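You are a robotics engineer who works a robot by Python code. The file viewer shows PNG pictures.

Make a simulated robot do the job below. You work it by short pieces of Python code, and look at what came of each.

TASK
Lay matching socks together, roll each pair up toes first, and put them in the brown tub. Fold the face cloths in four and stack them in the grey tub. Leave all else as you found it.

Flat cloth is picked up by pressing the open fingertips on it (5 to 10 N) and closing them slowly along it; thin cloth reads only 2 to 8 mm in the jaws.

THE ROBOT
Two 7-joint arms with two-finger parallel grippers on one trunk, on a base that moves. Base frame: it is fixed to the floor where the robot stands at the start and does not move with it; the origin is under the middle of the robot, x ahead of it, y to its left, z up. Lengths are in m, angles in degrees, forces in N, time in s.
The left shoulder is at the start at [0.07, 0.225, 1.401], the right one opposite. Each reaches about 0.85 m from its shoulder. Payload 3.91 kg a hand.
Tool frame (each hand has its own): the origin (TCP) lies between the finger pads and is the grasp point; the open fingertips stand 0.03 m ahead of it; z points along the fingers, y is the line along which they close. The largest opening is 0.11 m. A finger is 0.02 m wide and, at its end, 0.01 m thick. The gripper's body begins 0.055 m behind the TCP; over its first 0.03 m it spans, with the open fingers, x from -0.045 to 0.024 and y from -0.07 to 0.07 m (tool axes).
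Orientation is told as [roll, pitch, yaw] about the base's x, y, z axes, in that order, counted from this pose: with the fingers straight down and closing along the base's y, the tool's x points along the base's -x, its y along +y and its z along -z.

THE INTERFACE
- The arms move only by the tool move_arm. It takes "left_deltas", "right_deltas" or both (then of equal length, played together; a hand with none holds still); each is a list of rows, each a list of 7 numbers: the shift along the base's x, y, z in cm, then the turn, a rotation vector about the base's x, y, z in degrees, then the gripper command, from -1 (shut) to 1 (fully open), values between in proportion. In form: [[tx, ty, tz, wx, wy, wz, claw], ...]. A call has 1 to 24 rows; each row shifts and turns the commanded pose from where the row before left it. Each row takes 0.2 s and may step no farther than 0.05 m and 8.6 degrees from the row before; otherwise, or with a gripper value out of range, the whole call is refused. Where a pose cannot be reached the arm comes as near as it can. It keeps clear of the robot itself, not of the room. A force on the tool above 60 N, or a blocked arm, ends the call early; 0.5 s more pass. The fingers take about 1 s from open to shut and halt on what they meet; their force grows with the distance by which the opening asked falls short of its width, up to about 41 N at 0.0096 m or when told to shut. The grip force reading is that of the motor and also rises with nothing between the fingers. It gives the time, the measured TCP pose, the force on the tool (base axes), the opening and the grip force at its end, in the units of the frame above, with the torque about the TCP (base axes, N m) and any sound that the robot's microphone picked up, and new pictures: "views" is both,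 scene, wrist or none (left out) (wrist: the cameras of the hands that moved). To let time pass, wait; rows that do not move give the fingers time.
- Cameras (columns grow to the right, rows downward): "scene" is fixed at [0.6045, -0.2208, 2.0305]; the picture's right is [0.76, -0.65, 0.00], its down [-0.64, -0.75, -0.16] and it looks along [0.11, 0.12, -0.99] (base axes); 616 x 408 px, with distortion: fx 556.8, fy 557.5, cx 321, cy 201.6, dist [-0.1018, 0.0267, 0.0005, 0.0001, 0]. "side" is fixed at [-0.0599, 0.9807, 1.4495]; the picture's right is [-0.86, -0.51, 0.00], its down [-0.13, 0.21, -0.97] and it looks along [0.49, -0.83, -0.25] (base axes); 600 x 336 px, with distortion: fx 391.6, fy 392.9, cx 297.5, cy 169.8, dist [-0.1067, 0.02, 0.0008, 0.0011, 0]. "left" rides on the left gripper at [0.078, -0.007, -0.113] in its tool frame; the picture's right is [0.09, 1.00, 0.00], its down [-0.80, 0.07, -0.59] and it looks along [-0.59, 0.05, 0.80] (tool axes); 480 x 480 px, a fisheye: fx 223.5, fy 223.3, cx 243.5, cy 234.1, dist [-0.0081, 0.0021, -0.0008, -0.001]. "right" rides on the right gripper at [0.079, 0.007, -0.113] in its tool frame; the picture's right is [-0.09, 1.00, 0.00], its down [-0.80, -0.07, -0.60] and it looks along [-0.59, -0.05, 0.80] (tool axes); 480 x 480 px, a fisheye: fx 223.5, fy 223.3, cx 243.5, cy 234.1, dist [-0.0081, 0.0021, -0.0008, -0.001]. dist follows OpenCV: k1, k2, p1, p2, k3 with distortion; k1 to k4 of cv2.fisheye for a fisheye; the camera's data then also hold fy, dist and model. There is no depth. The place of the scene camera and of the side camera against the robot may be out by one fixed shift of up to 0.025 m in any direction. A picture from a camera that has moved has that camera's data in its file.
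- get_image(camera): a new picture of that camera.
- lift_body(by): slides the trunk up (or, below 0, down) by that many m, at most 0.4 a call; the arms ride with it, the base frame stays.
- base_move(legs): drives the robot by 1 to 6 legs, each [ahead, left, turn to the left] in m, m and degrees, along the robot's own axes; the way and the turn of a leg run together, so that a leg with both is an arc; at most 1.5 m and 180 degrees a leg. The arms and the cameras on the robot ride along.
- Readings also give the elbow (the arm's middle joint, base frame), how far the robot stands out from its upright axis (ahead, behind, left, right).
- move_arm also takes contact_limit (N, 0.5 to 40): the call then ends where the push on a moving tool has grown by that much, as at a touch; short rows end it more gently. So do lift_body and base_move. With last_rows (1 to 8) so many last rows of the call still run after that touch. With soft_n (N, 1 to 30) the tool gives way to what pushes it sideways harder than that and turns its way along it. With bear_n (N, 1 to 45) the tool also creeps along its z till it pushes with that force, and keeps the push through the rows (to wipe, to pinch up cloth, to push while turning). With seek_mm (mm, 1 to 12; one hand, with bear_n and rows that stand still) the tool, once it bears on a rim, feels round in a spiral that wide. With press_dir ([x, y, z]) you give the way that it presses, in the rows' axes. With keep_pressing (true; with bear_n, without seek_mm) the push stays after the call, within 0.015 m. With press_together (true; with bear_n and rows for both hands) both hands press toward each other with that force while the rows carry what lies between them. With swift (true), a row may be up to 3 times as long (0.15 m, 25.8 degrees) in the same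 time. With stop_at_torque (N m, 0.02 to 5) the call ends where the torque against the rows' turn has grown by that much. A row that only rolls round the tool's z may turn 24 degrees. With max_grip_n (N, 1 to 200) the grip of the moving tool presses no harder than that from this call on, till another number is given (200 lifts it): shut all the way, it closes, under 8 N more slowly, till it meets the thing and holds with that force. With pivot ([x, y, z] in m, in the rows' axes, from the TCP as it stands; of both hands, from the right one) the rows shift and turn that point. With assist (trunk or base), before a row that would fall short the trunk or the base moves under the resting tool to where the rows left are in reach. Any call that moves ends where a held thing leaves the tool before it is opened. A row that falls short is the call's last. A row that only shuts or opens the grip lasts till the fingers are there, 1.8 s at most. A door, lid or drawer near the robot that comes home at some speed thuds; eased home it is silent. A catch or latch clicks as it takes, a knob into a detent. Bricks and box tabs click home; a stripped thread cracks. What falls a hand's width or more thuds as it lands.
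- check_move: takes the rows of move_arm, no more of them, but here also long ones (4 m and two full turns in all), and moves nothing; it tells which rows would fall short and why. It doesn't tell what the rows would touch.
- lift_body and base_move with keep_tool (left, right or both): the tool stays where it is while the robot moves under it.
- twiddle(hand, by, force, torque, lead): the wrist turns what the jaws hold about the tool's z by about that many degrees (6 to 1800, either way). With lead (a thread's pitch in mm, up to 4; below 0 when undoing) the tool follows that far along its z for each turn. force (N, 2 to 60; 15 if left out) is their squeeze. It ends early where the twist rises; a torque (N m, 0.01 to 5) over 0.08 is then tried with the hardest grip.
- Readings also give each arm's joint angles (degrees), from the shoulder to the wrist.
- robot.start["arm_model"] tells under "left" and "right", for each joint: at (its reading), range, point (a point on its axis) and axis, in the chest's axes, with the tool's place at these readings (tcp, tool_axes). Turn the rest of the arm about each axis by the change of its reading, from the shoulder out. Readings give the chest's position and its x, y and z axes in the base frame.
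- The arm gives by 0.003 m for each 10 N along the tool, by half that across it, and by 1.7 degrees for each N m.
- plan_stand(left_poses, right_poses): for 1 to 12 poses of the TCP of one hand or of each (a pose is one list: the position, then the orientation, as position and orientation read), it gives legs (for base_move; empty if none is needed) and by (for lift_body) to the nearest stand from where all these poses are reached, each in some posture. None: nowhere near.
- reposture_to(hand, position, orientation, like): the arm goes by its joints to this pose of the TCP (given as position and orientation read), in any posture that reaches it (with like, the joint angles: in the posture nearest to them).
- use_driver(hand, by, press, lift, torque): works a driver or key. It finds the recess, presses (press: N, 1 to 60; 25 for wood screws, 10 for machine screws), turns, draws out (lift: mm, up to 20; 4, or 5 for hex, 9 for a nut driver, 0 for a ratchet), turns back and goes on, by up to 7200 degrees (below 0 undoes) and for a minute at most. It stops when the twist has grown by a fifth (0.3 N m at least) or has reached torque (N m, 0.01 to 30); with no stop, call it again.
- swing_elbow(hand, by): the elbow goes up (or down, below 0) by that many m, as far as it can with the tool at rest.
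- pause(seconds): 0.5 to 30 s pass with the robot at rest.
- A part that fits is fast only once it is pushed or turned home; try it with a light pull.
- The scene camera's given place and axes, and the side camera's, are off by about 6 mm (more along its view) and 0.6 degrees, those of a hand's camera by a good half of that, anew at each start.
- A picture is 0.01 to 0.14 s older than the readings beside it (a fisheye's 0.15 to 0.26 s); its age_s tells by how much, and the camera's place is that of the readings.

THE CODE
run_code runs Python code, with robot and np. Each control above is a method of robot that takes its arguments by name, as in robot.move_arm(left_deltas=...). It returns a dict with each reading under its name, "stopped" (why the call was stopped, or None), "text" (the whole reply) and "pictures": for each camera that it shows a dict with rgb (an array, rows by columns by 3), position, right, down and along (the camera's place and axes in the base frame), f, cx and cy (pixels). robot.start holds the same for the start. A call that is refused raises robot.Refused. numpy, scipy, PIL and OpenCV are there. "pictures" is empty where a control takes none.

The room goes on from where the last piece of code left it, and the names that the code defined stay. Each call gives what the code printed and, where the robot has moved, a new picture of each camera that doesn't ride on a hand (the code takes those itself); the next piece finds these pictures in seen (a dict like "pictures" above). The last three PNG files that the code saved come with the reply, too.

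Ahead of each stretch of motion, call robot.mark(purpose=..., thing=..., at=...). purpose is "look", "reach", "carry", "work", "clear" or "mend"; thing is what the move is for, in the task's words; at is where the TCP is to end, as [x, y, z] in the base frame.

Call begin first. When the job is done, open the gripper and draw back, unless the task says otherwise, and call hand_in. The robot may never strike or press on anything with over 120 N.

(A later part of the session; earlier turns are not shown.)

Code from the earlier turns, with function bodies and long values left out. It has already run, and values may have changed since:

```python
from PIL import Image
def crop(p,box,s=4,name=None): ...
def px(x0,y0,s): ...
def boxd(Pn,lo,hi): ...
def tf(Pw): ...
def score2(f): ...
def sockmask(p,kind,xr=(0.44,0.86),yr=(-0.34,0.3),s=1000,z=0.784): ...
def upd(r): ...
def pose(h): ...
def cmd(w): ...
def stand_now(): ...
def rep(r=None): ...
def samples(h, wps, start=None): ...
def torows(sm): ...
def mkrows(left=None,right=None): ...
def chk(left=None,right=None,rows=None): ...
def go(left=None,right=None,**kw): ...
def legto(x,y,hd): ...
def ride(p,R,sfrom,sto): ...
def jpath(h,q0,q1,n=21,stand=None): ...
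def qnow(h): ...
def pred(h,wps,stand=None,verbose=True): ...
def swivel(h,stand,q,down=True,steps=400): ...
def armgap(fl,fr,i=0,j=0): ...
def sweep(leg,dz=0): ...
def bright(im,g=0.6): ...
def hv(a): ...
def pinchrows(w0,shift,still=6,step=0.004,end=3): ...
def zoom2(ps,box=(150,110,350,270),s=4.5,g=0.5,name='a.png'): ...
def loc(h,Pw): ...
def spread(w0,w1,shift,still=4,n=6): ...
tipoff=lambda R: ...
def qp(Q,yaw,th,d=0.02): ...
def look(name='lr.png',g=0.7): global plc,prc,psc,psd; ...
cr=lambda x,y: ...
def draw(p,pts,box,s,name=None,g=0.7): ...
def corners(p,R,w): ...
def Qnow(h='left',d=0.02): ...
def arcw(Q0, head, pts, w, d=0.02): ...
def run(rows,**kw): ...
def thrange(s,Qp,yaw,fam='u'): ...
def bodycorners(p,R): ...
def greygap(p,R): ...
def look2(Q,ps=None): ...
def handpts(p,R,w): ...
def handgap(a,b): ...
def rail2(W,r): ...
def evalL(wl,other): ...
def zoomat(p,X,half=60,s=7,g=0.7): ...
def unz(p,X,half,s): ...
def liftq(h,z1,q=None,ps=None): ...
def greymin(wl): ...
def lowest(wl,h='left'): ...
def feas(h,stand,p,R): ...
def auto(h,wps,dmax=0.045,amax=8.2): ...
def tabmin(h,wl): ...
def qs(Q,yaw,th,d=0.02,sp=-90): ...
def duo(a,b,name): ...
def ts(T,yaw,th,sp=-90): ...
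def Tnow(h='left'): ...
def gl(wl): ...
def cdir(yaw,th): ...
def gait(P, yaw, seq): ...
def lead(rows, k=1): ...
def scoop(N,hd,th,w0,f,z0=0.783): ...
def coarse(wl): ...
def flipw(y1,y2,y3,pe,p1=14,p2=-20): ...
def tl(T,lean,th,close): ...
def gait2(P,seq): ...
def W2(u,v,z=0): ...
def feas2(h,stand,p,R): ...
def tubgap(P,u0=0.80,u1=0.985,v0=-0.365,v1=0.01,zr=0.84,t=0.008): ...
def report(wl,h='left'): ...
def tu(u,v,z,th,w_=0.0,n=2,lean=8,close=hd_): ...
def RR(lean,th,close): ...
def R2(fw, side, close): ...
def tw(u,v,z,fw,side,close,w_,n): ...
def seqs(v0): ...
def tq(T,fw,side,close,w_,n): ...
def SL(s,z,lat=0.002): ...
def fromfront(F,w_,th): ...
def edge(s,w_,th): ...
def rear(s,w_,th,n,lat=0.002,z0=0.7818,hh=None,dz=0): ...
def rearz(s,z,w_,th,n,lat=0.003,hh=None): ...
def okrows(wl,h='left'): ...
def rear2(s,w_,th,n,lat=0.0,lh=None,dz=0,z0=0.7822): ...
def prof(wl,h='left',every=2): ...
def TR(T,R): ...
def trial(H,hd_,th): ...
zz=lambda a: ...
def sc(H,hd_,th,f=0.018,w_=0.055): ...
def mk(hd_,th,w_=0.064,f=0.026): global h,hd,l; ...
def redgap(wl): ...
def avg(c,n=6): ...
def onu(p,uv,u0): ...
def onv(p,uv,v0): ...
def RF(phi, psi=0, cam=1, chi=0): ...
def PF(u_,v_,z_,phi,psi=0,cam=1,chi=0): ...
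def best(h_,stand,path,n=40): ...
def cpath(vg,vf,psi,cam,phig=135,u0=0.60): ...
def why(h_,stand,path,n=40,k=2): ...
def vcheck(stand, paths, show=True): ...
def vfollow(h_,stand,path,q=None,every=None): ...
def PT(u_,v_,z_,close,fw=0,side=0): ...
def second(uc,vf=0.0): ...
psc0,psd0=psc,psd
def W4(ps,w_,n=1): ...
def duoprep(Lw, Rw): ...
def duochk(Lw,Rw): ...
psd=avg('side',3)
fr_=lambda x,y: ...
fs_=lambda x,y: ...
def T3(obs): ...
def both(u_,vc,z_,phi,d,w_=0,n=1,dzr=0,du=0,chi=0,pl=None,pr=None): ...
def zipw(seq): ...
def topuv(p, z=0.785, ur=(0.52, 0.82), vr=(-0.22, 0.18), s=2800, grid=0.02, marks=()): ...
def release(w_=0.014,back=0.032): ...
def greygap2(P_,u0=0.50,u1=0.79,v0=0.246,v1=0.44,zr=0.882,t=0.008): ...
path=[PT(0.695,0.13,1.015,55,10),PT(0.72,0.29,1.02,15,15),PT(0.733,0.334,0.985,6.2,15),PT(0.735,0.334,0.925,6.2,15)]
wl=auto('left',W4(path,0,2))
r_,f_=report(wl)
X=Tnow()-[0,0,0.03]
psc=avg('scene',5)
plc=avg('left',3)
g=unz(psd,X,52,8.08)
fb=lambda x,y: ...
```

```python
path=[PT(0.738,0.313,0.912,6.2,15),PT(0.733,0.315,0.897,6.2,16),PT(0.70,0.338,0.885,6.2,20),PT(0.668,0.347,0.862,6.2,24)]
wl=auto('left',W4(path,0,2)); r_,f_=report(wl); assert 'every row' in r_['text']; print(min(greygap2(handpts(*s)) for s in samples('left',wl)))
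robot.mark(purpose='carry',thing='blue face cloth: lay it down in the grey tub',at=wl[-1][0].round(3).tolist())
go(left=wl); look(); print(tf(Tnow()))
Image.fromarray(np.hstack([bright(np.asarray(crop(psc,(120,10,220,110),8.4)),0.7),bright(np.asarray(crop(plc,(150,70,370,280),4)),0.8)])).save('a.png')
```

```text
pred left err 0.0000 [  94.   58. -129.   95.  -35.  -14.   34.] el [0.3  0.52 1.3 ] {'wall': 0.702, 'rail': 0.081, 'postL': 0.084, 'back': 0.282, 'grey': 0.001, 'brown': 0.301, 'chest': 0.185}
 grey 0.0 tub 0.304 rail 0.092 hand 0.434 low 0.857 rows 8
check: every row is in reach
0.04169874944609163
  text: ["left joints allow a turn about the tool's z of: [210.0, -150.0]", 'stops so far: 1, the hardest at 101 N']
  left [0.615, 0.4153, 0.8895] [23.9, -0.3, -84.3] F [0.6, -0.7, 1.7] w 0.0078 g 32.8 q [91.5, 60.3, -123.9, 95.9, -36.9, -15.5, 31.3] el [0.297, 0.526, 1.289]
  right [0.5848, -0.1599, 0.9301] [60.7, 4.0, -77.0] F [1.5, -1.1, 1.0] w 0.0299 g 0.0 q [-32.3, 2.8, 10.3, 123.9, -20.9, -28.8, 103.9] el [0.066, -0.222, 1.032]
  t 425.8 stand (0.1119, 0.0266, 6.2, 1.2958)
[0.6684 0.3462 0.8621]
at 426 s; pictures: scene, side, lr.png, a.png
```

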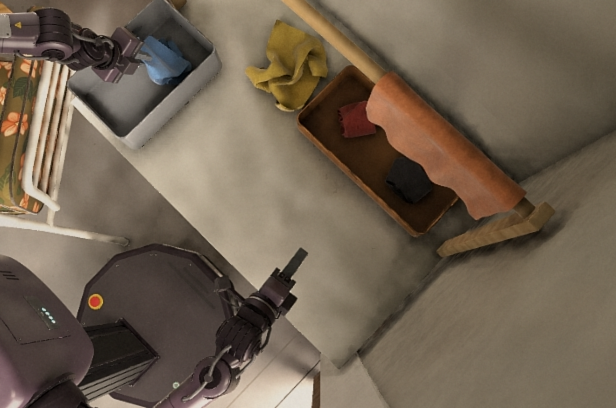

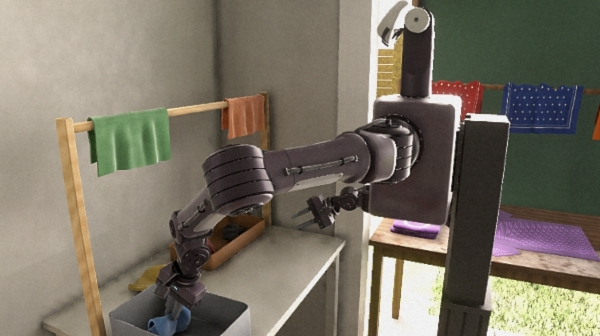

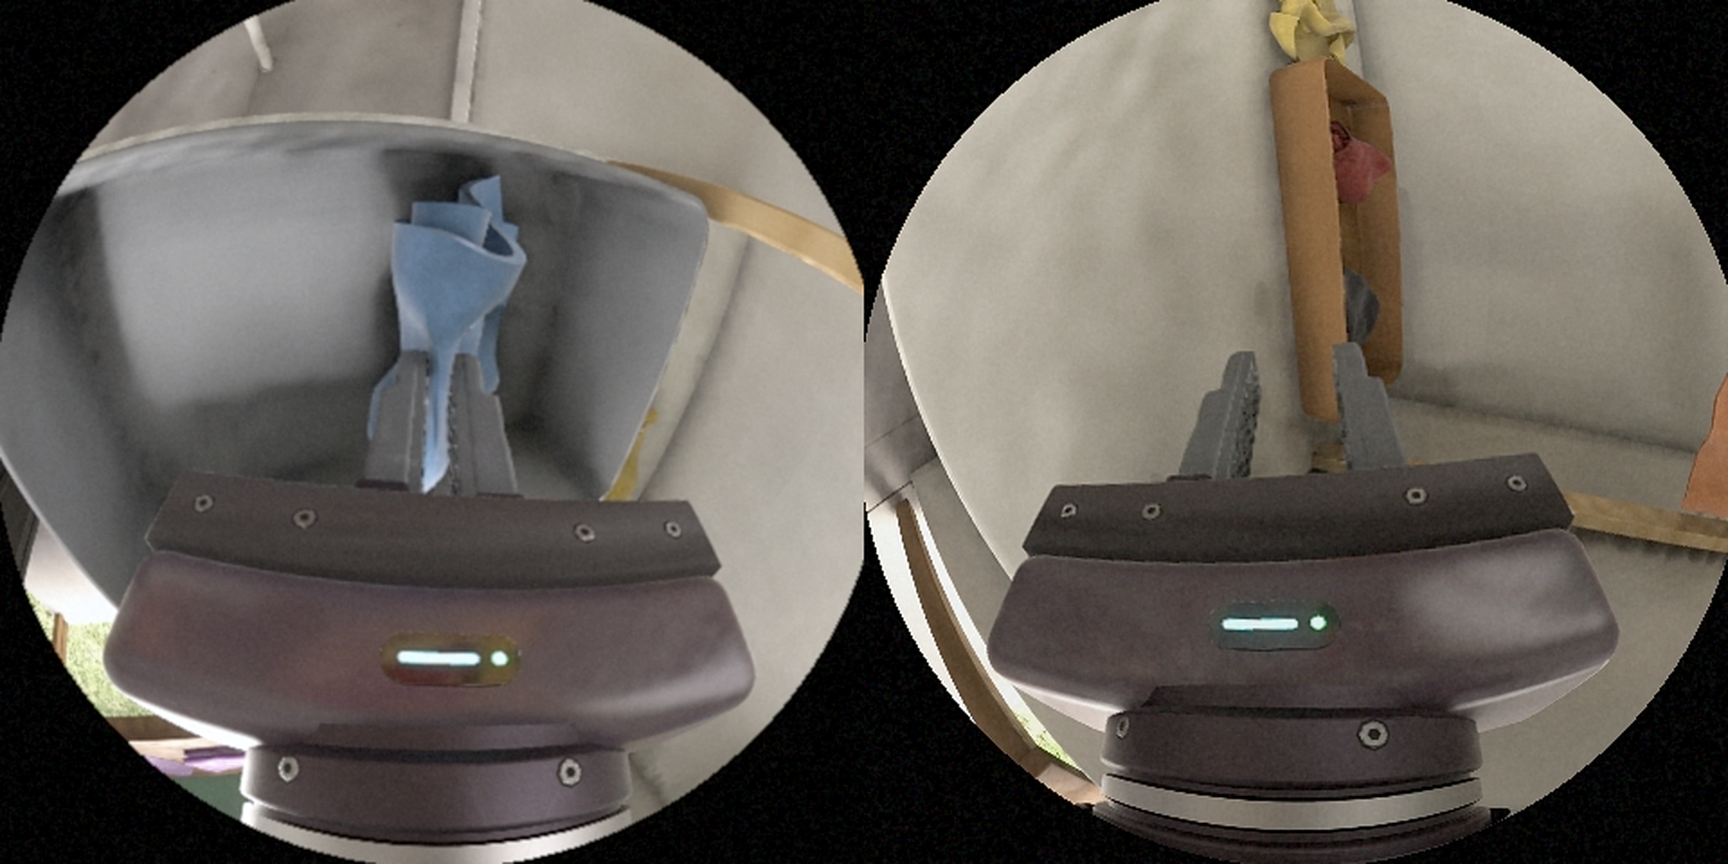

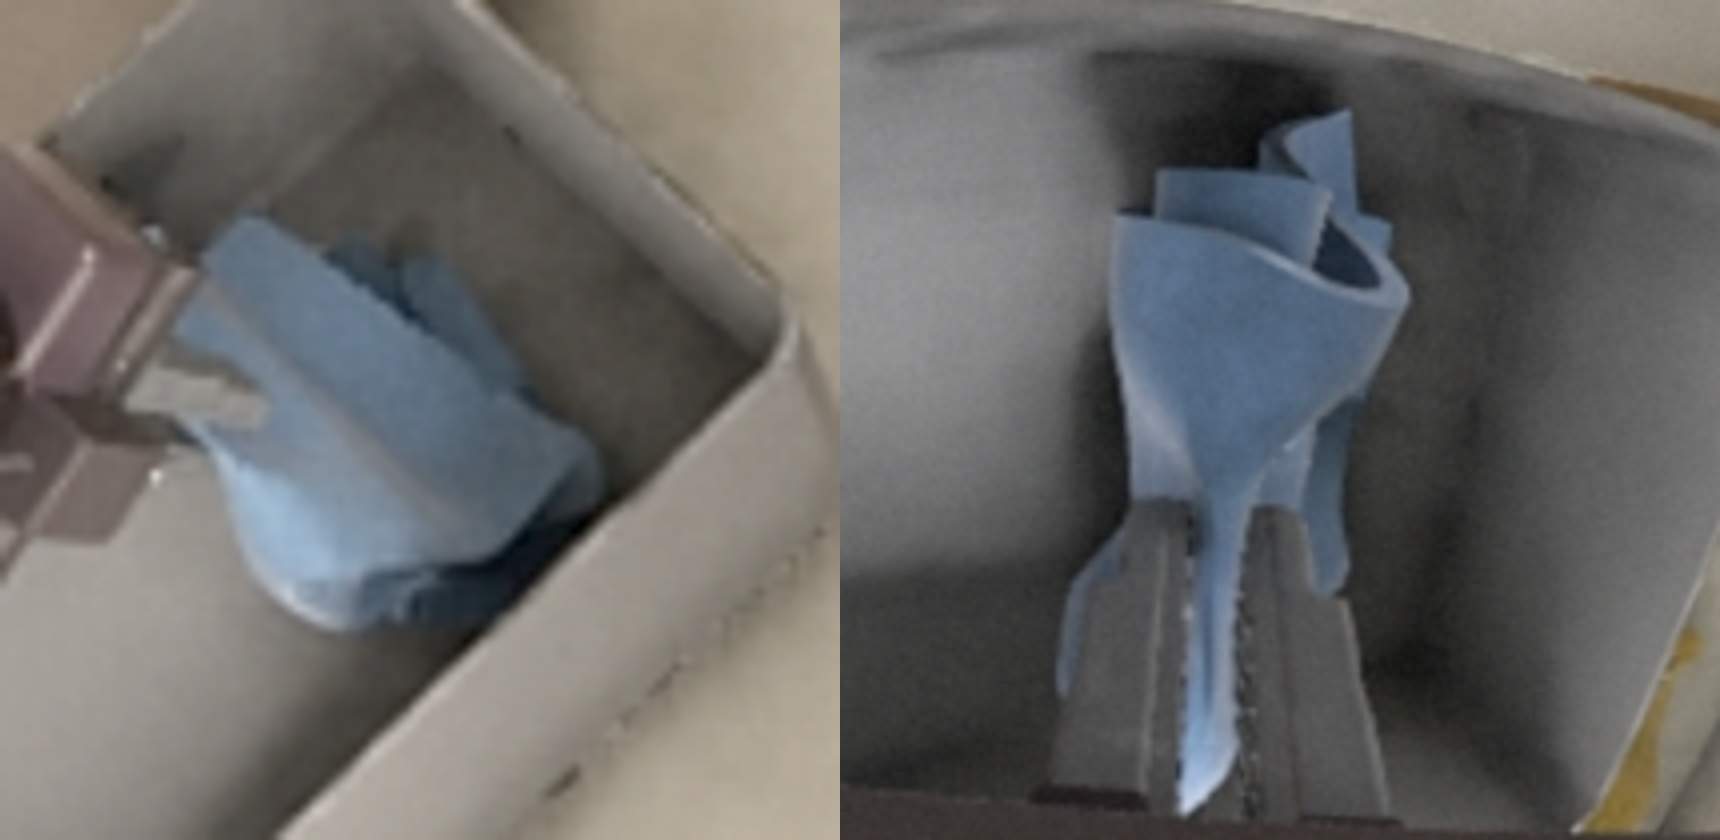

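```python
path=[PT(0.638,0.347,0.842,6.2,22),PT(0.62,0.345,0.818,6.2,22)]
wl=auto('left',W4(path,0,2)); r_,f_=report(wl); assert 'every row' in r_['text']; print(min(greygap2(handpts(*s)) for s in samples('left',wl)))
robot.mark(purpose='carry',thing='blue face cloth: lay it down in the grey tub',at=wl[-1][0].round(3).tolist())
go(left=wl); look(); print(tf(Tnow()))
Image.fromarray(np.hstack([bright(topuv(psc,z=0.80,ur=(0.56,0.80),vr=(0.22,0.46),s=3500),0.7)[:836],bright(np.asarray(crop(plc,(150,70,370,280),4)),0.8)[:836]])).save('a.png')
```

```text
pred left err 0.0000 [  86.   61. -127.   98.  -32.  -19.   31.] el [0.29 0.53 1.27] {'wall': 0.734, 'rail': 0.193, 'postL': 0.136, 'back': 0.37, 'grey': -0.025, 'brown': 0.335, 'chest': 0.214}
 grey 0.0 tub 0.335 rail 0.203 hand 0.442 low 0.814 rows 4
check: every row is in reach
0.009954455039933061
  text: ["left joints allow a turn about the tool's z of: [210.0, -150.0]", 'stops so far: 1, the hardest at 101 N']
  left [0.5682, 0.4086, 0.8452] [22.4, 0.0, -83.6] F [-0.4, -1.6, 0.5] w 0.0078 g 33.6 q [83.7, 63.0, -123.1, 99.2, -32.3, -20.6, 29.5] el [0.282, 0.532, 1.269]
  right [0.5849, -0.1598, 0.93] [60.7, 4.0, -77.0] F [1.6, -1.3, 1.1] w 0.0299 g 0.0 q [-32.3, 2.8, 10.3, 123.9, -20.9, -28.8, 103.9] el [0.066, -0.222, 1.033]
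  t 427.1 stand (0.1119, 0.0266, 6.2, 1.2961)
[0.6204 0.3449 0.8175]
at 427 s; pictures: scene, side, lr.png, a.png
```

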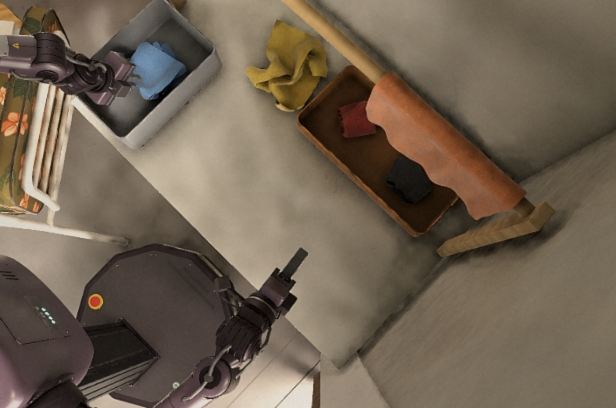

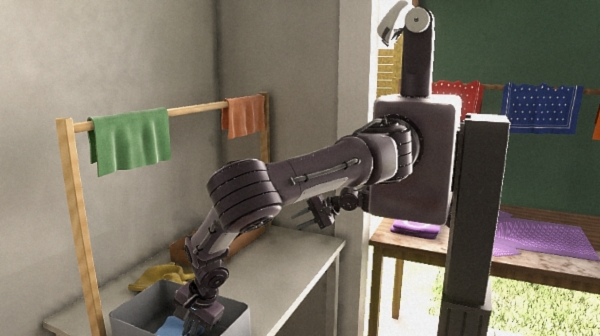

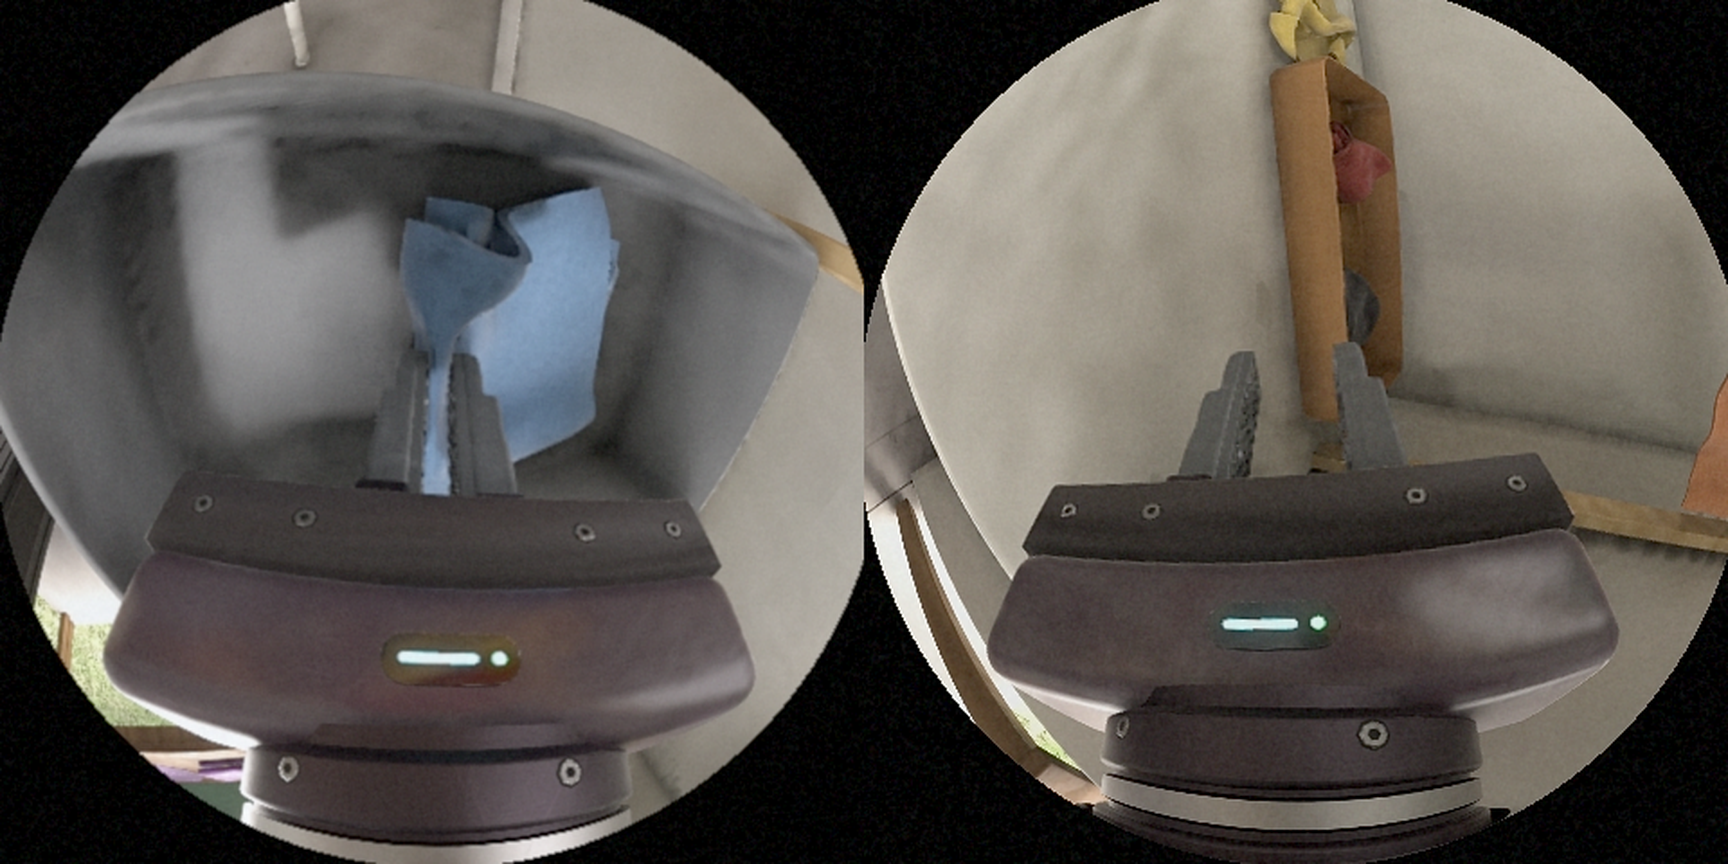

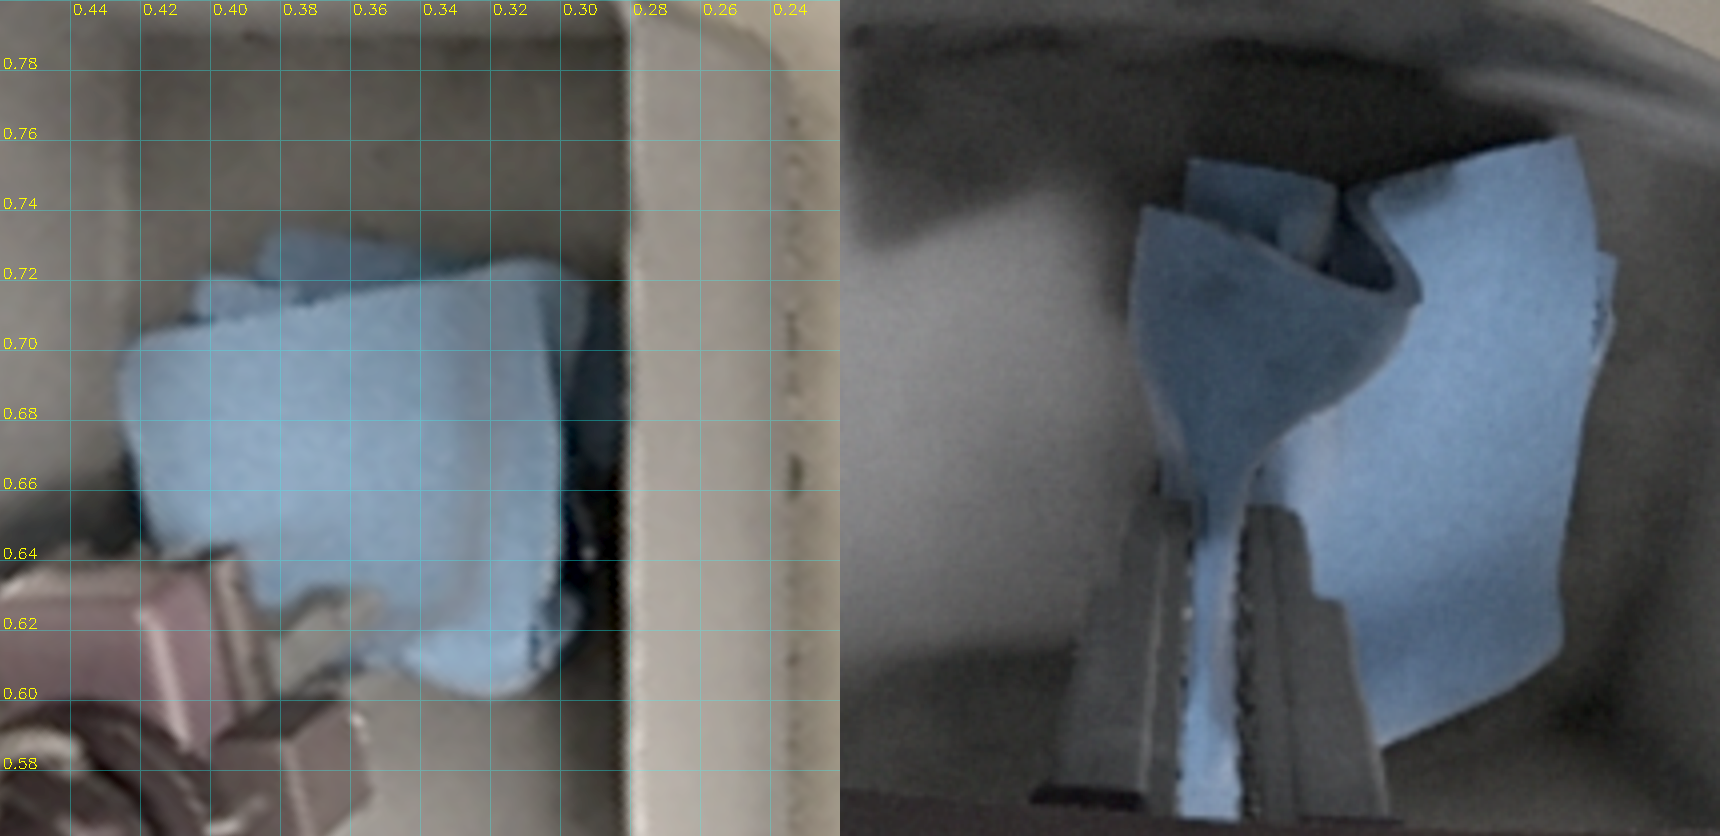

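```python
pe=PT(0.617,0.345,0.808,18,20)
w=[(*pe,0,2),(*pe,0.022,1),(*pe,0.022,1),(*PT(0.607,0.345,0.84,16,17),0.024,2),(*PT(0.625,0.335,0.915,10,22),0.03,2)]
wl=auto('left',w); r_,f_=report(wl); assert 'every row' in r_['text']; gg=min(greygap2(handpts(*s)) for s in samples('left',wl)); print(gg); assert gg>0.006
robot.mark(purpose='clear',thing='blue face cloth in the grey tub',at=wl[-1][0].round(3).tolist())
go(left=wl); look(); print(tf(Tnow()))
Image.fromarray(np.hstack([bright(topuv(psc,z=0.80,ur=(0.56,0.80),vr=(0.22,0.46),s=3500),0.7)[:836],bright(topuv(plc,z=0.80,ur=(0.56,0.80),vr=(0.22,0.46),s=3500),0.8)[:836]])).save('a.png')
```

```text
pred left err 0.0000 [  95.   68. -117.  108.  -50.  -18.   39.] el [0.26 0.54 1.3 ] {'wall': 0.726, 'rail': 0.195, 'postL': 0.171, 'back': 0.409, 'grey': -0.025, 'brown': 0.338, 'chest': 0.216}
 grey 0.0 tub 0.336 rail 0.207 hand 0.424 low 0.8 rows 8
check: every row is in reach
0.0057976497878763356
Traceback (most recent call last):
  File "code281", line 4, in <module>
    wl=auto('left',w); r_,f_=report(wl); assert 'every row' in r_['text']; gg=min(greygap2(handpts(*s)) for s in samples('left',wl)); print(gg); assert gg>0.006
                                                                                                                                                        ^^^^^^^^
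AssertionError
at 427 s; pictures: scene, side
```

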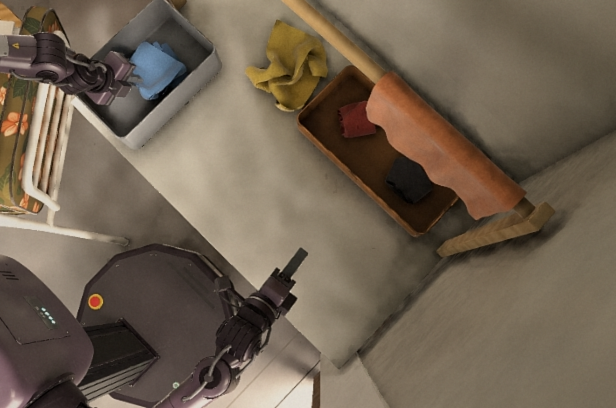

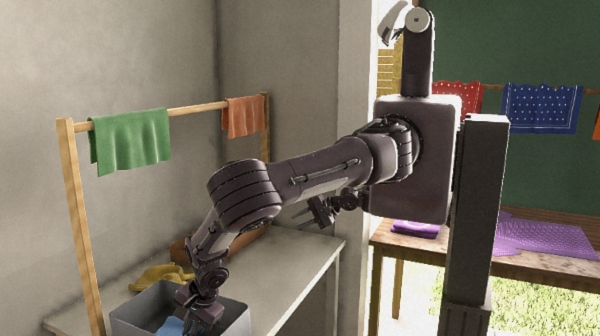

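```python
pe=PT(0.617,0.345,0.809,18,18)
w=[(*pe,0,2),(*pe,0.022,1),(*pe,0.022,1),(*PT(0.607,0.345,0.84,16,15),0.024,2),(*PT(0.625,0.335,0.915,10,20),0.03,2)]
wl=auto('left',w); r_,f_=report(wl); assert 'every row' in r_['text']; gg=min(greygap2(handpts(*s)) for s in samples('left',wl)); print(gg); assert gg>0.006
robot.mark(purpose='clear',thing='blue face cloth in the grey tub',at=wl[-1][0].round(3).tolist())
go(left=wl); look(); print(tf(Tnow()))
Image.fromarray(np.hstack([bright(topuv(psc,z=0.80,ur=(0.56,0.80),vr=(0.22,0.46),s=3500),0.7)[:836],bright(topuv(plc,z=0.80,ur=(0.56,0.80),vr=(0.22,0.46),s=3500),0.8)[:836]])).save('a.png')
```

```text
pred left err 0.0000 [  95.   66. -117.  106.  -52.  -16.   40.] el [0.27 0.54 1.3 ] {'wall': 0.726, 'rail': 0.192, 'postL': 0.167, 'back': 0.404, 'grey': -0.025, 'brown': 0.338, 'chest': 0.214}
 grey 0.0 tub 0.336 rail 0.204 hand 0.424 low 0.801 rows 8
check: every row is in reach
0.008263529427823824
  text: ["left joints allow a turn about the tool's z of: [220.0, -130.0]", 'stops so far: 1, the hardest at 101 N']
  left [0.5752, 0.3996, 0.9437] [19.5, -1.1, -80.3] F [-0.1, -1.6, 2.4] w 0.0299 g 0.0 q [95.4, 67.2, -116.3, 107.3, -53.3, -16.5, 40.0] el [0.265, 0.54, 1.3]
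  right [0.5853, -0.1598, 0.9298] [60.6, 4.0, -77.0] F [2.0, -1.2, 1.0] w 0.0299 g 0.0 q [-32.2, 2.8, 10.3, 123.9, -20.9, -28.8, 103.9] el [0.067, -0.222, 1.032]
  t 429.5 stand (0.1119, 0.0266, 6.2, 1.2959)
[0.625  0.3352 0.9154]
at 430 s; pictures: scene, side, lr.png, a.png
```

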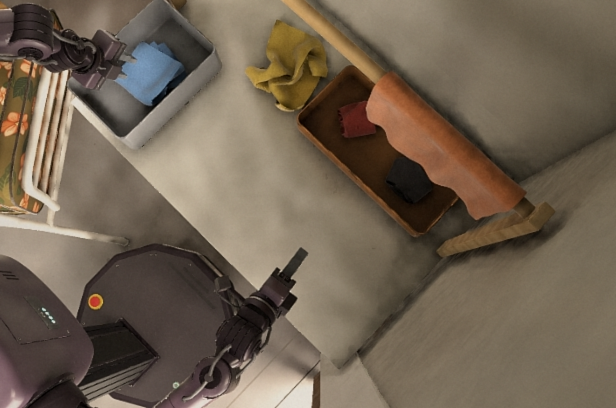

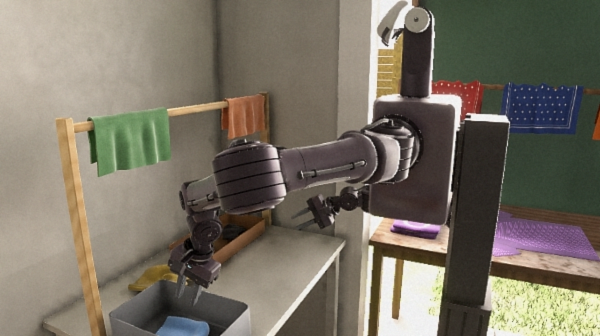

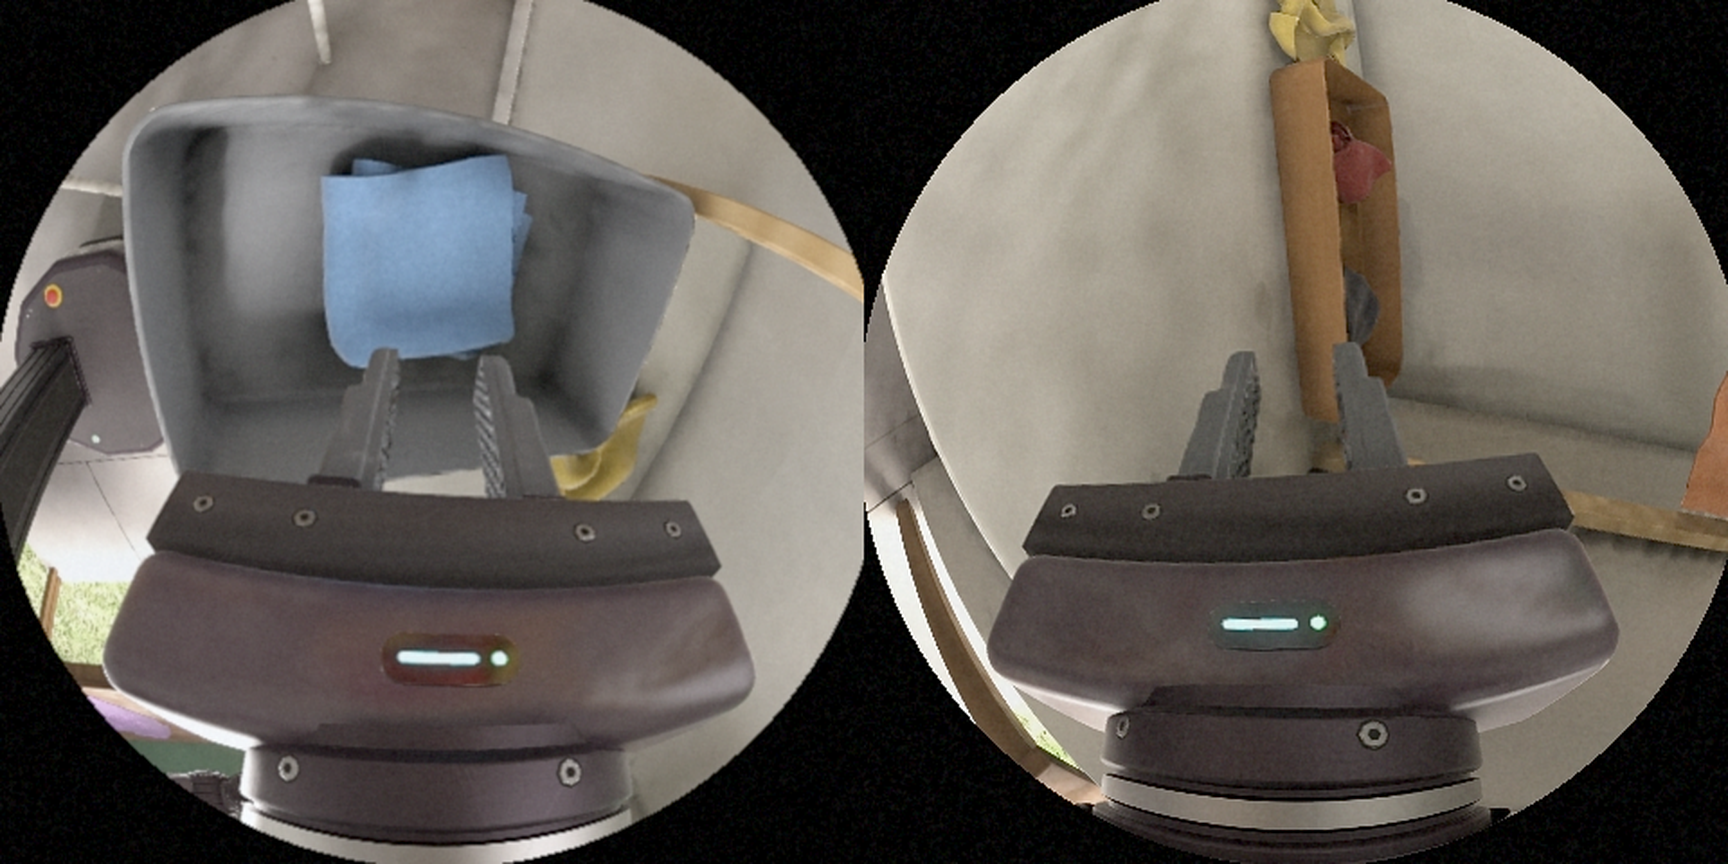

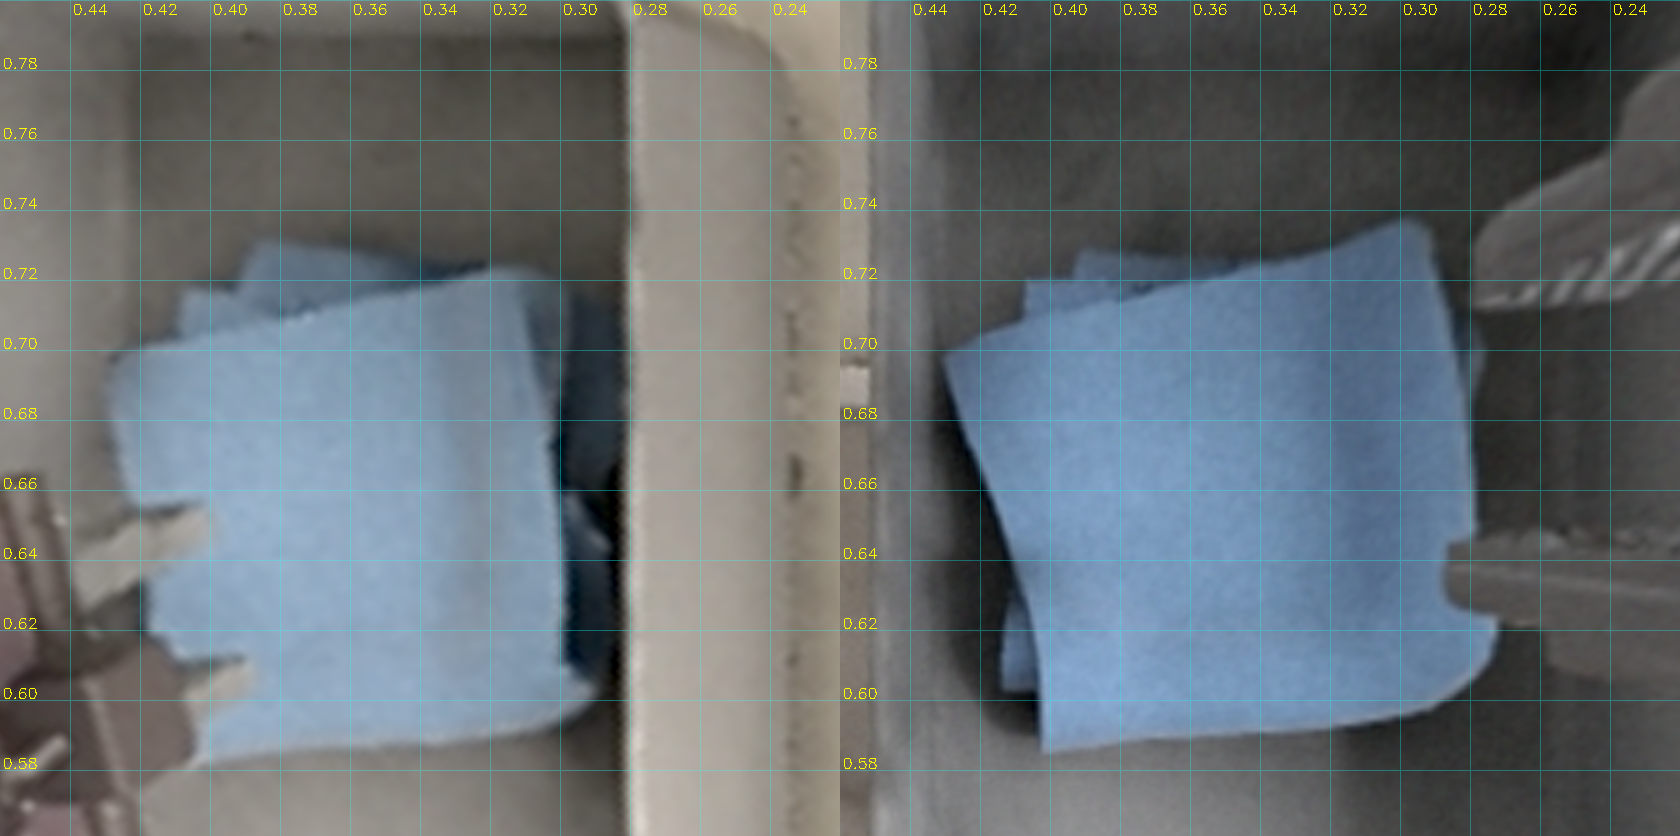

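```python
plc=avg('left',5); psc=avg('scene',5); psd=avg('side',5)
a=bright(np.asarray(crop(plc,(165,75,305,215),6)),0.7); b=bright(np.asarray(crop(psc,(110,30,200,115),9.88)),0.6)[:840]
Image.fromarray(np.hstack([a[:839],b[:839]])).save('a.png')
Image.fromarray(bright(np.asarray(crop(psd,(140,295,230,336),14)),0.7)).save('b.png')
```

```text
at 430 s; pictures: a.png, b.png
```

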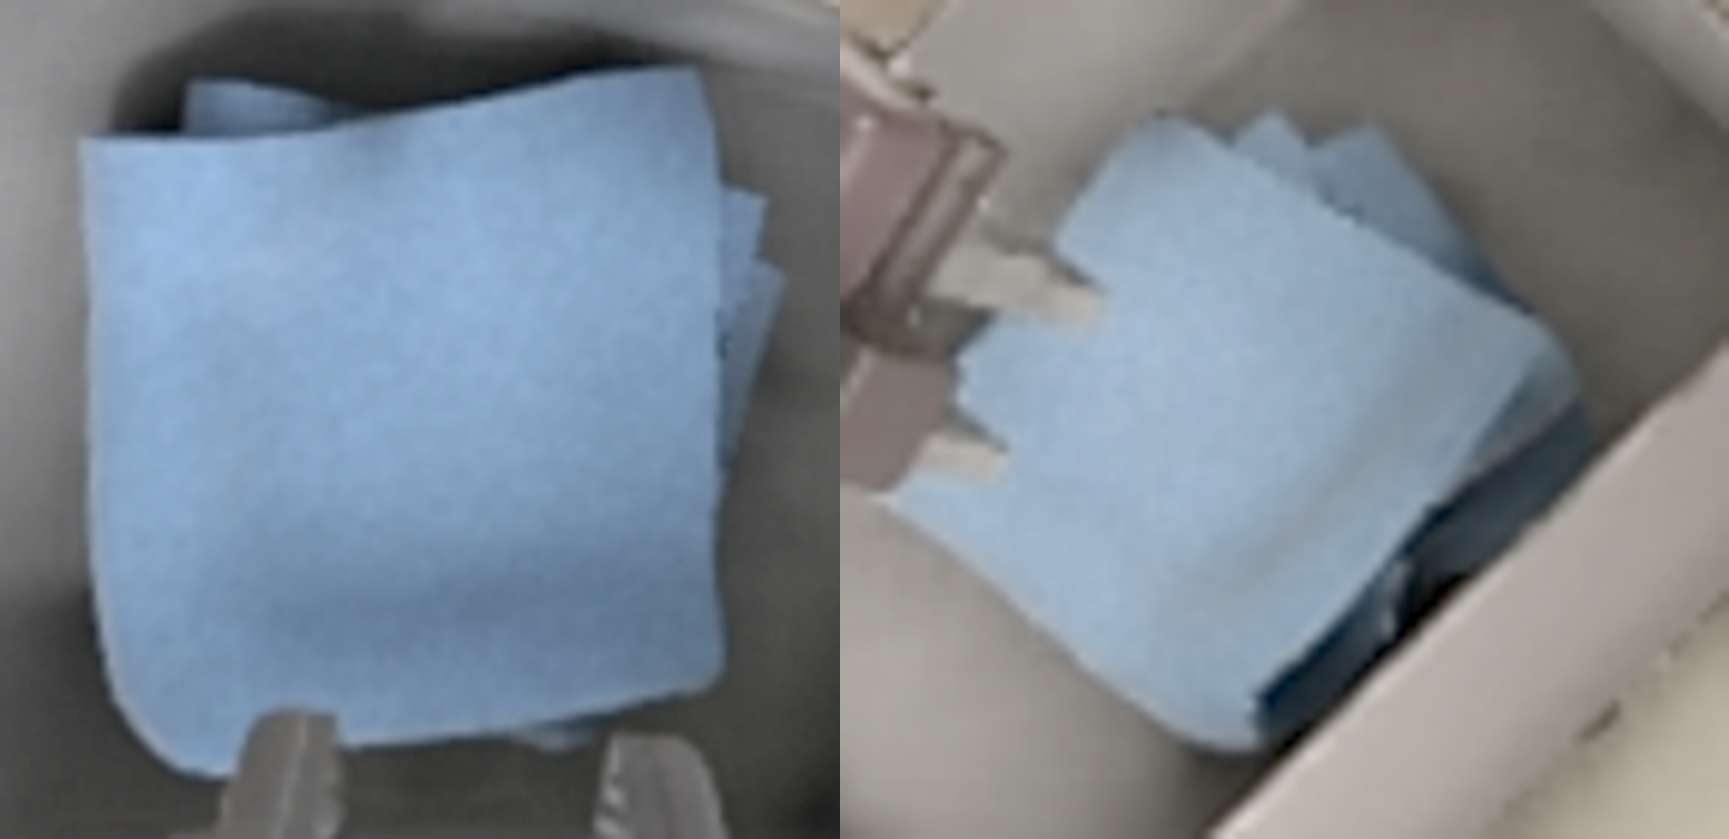

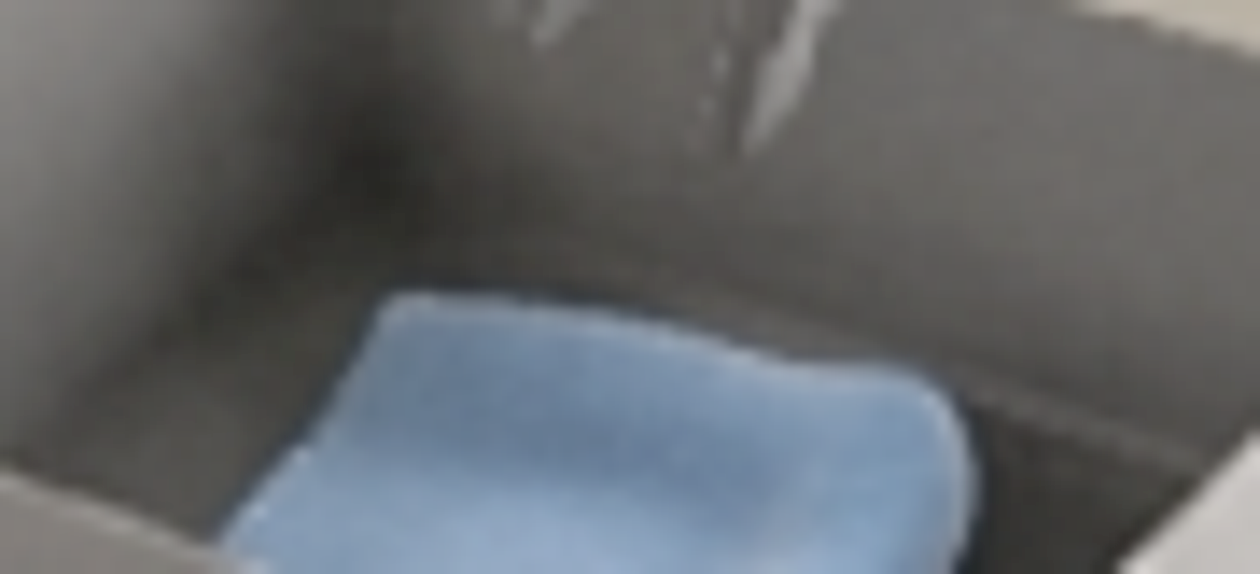

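```python
fa=px(165,75,6); fs2=lambda x,y:px(110,30,9.88)(x-840,y); fd=px(140,295,14)
print('top hem corner',T3([(plc,fa(698,68)),(psc,fs2(1168,115))]))
print('2nd corner',T3([(plc,fa(766,197)),(psc,fs2(1275,110))]))
print('3rd corner',T3([(plc,fa(782,273)),(psc,fs2(1372,122))]))
print('crease far',T3([(plc,fa(720,675)),(psc,fs2(1535,335)),(psd,fd(395,298))]))
print('fold hem end',T3([(plc,fa(82,137)),(psc,fs2(885,500))]))
print('fold crease end',T3([(plc,fa(200,772)),(psc,fs2(1250,705)),(psd,fd(910,372))]))
```

```text
top hem corner (array([0.7003, 0.4302, 0.7946]), [array([-1.1,  0.4]), array([ 0. , -0.6])])
2nd corner (array([0.718 , 0.4068, 0.8017]), [array([-0.6,  0.2]), array([ 0. , -0.4])])
3rd corner (array([0.7328, 0.3911, 0.7924]), [array([ 0., -0.]), array([ 0., -0.])])
crease far (array([0.7201, 0.3068, 0.8198]), [array([-1.9, -1.2]), array([ 0.4, -0.6]), array([ 0. , -0.8])])
fold hem end (array([0.584 , 0.4026, 0.8017]), [array([-1.1,  0.1]), array([ 0.3, -0.4])])
fold crease end (array([0.6103, 0.2878, 0.8243]), [array([-0.9, -0.3]), array([ 0.5, -1. ]), array([ 0.6, -0.1])])
at 430 s; pictures: none, as the robot has not moved
```

```python
w=[(*PT(0.675,0.367,0.84,8,12),0.004,2),(*PT(0.683,0.37,0.8035,6.2,8),0.004,3),(*PT(0.697,0.353,0.8035,4,8),0.004,3)]
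wl=auto('left',w); r_,f_=report(wl); assert 'every row' in r_['text']; gg=min(greygap2(handpts(*s)) for s in samples('left',wl)); print(gg); assert gg>0.006
robot.mark(purpose='work',thing='blue face cloth: square up its top half',at=wl[-1][0].round(3).tolist())
go(left=wl); look(); print(tf(Tnow()))
Image.fromarray(np.hstack([bright(topuv(psc,z=0.80,ur=(0.56,0.80),vr=(0.22,0.46),s=3500),0.7)[:836],bright(topuv(plc,z=0.80,ur=(0.56,0.80),vr=(0.22,0.46),s=3500),0.8)[:836]])).save('a.png')
```

```text
pred left err 0.0000 [  82.   39. -120.   63.  -48.    6.   27.] el [0.38 0.46 1.25] {'wall': 0.701, 'rail': 0.121, 'postL': 0.084, 'back': 0.309, 'grey': -0.025, 'brown': 0.303, 'chest': 0.182}
 grey 0.0 tub 0.305 rail 0.134 hand 0.424 low 0.801 rows 9
check: every row is in reach
0.030847564379740643
  text: ["left joints allow a turn about the tool's z of: [210.0, -170.0]", 'stops so far: 1, the hardest at 101 N']
  left [0.6516, 0.4252, 0.8336] [8.0, 0.1, -86.2] F [-1.5, -0.5, 3.0] w 0.0034 g 0.0 q [81.9, 40.8, -119.6, 64.7, -48.3, 4.7, 26.9] el [0.375, 0.464, 1.254]
  right [0.5851, -0.1603, 0.9297] [60.7, 4.0, -77.0] F [2.0, -0.8, 1.0] w 0.0299 g 0.0 q [-32.4, 2.8, 10.3, 123.8, -20.9, -28.6, 103.8] el [0.066, -0.222, 1.034]
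  t 431.7 stand (0.1119, 0.0266, 6.2, 1.297)
[0.6979 0.3522 0.8039]
at 432 s; pictures: scene, side, lr.png, a.png
```

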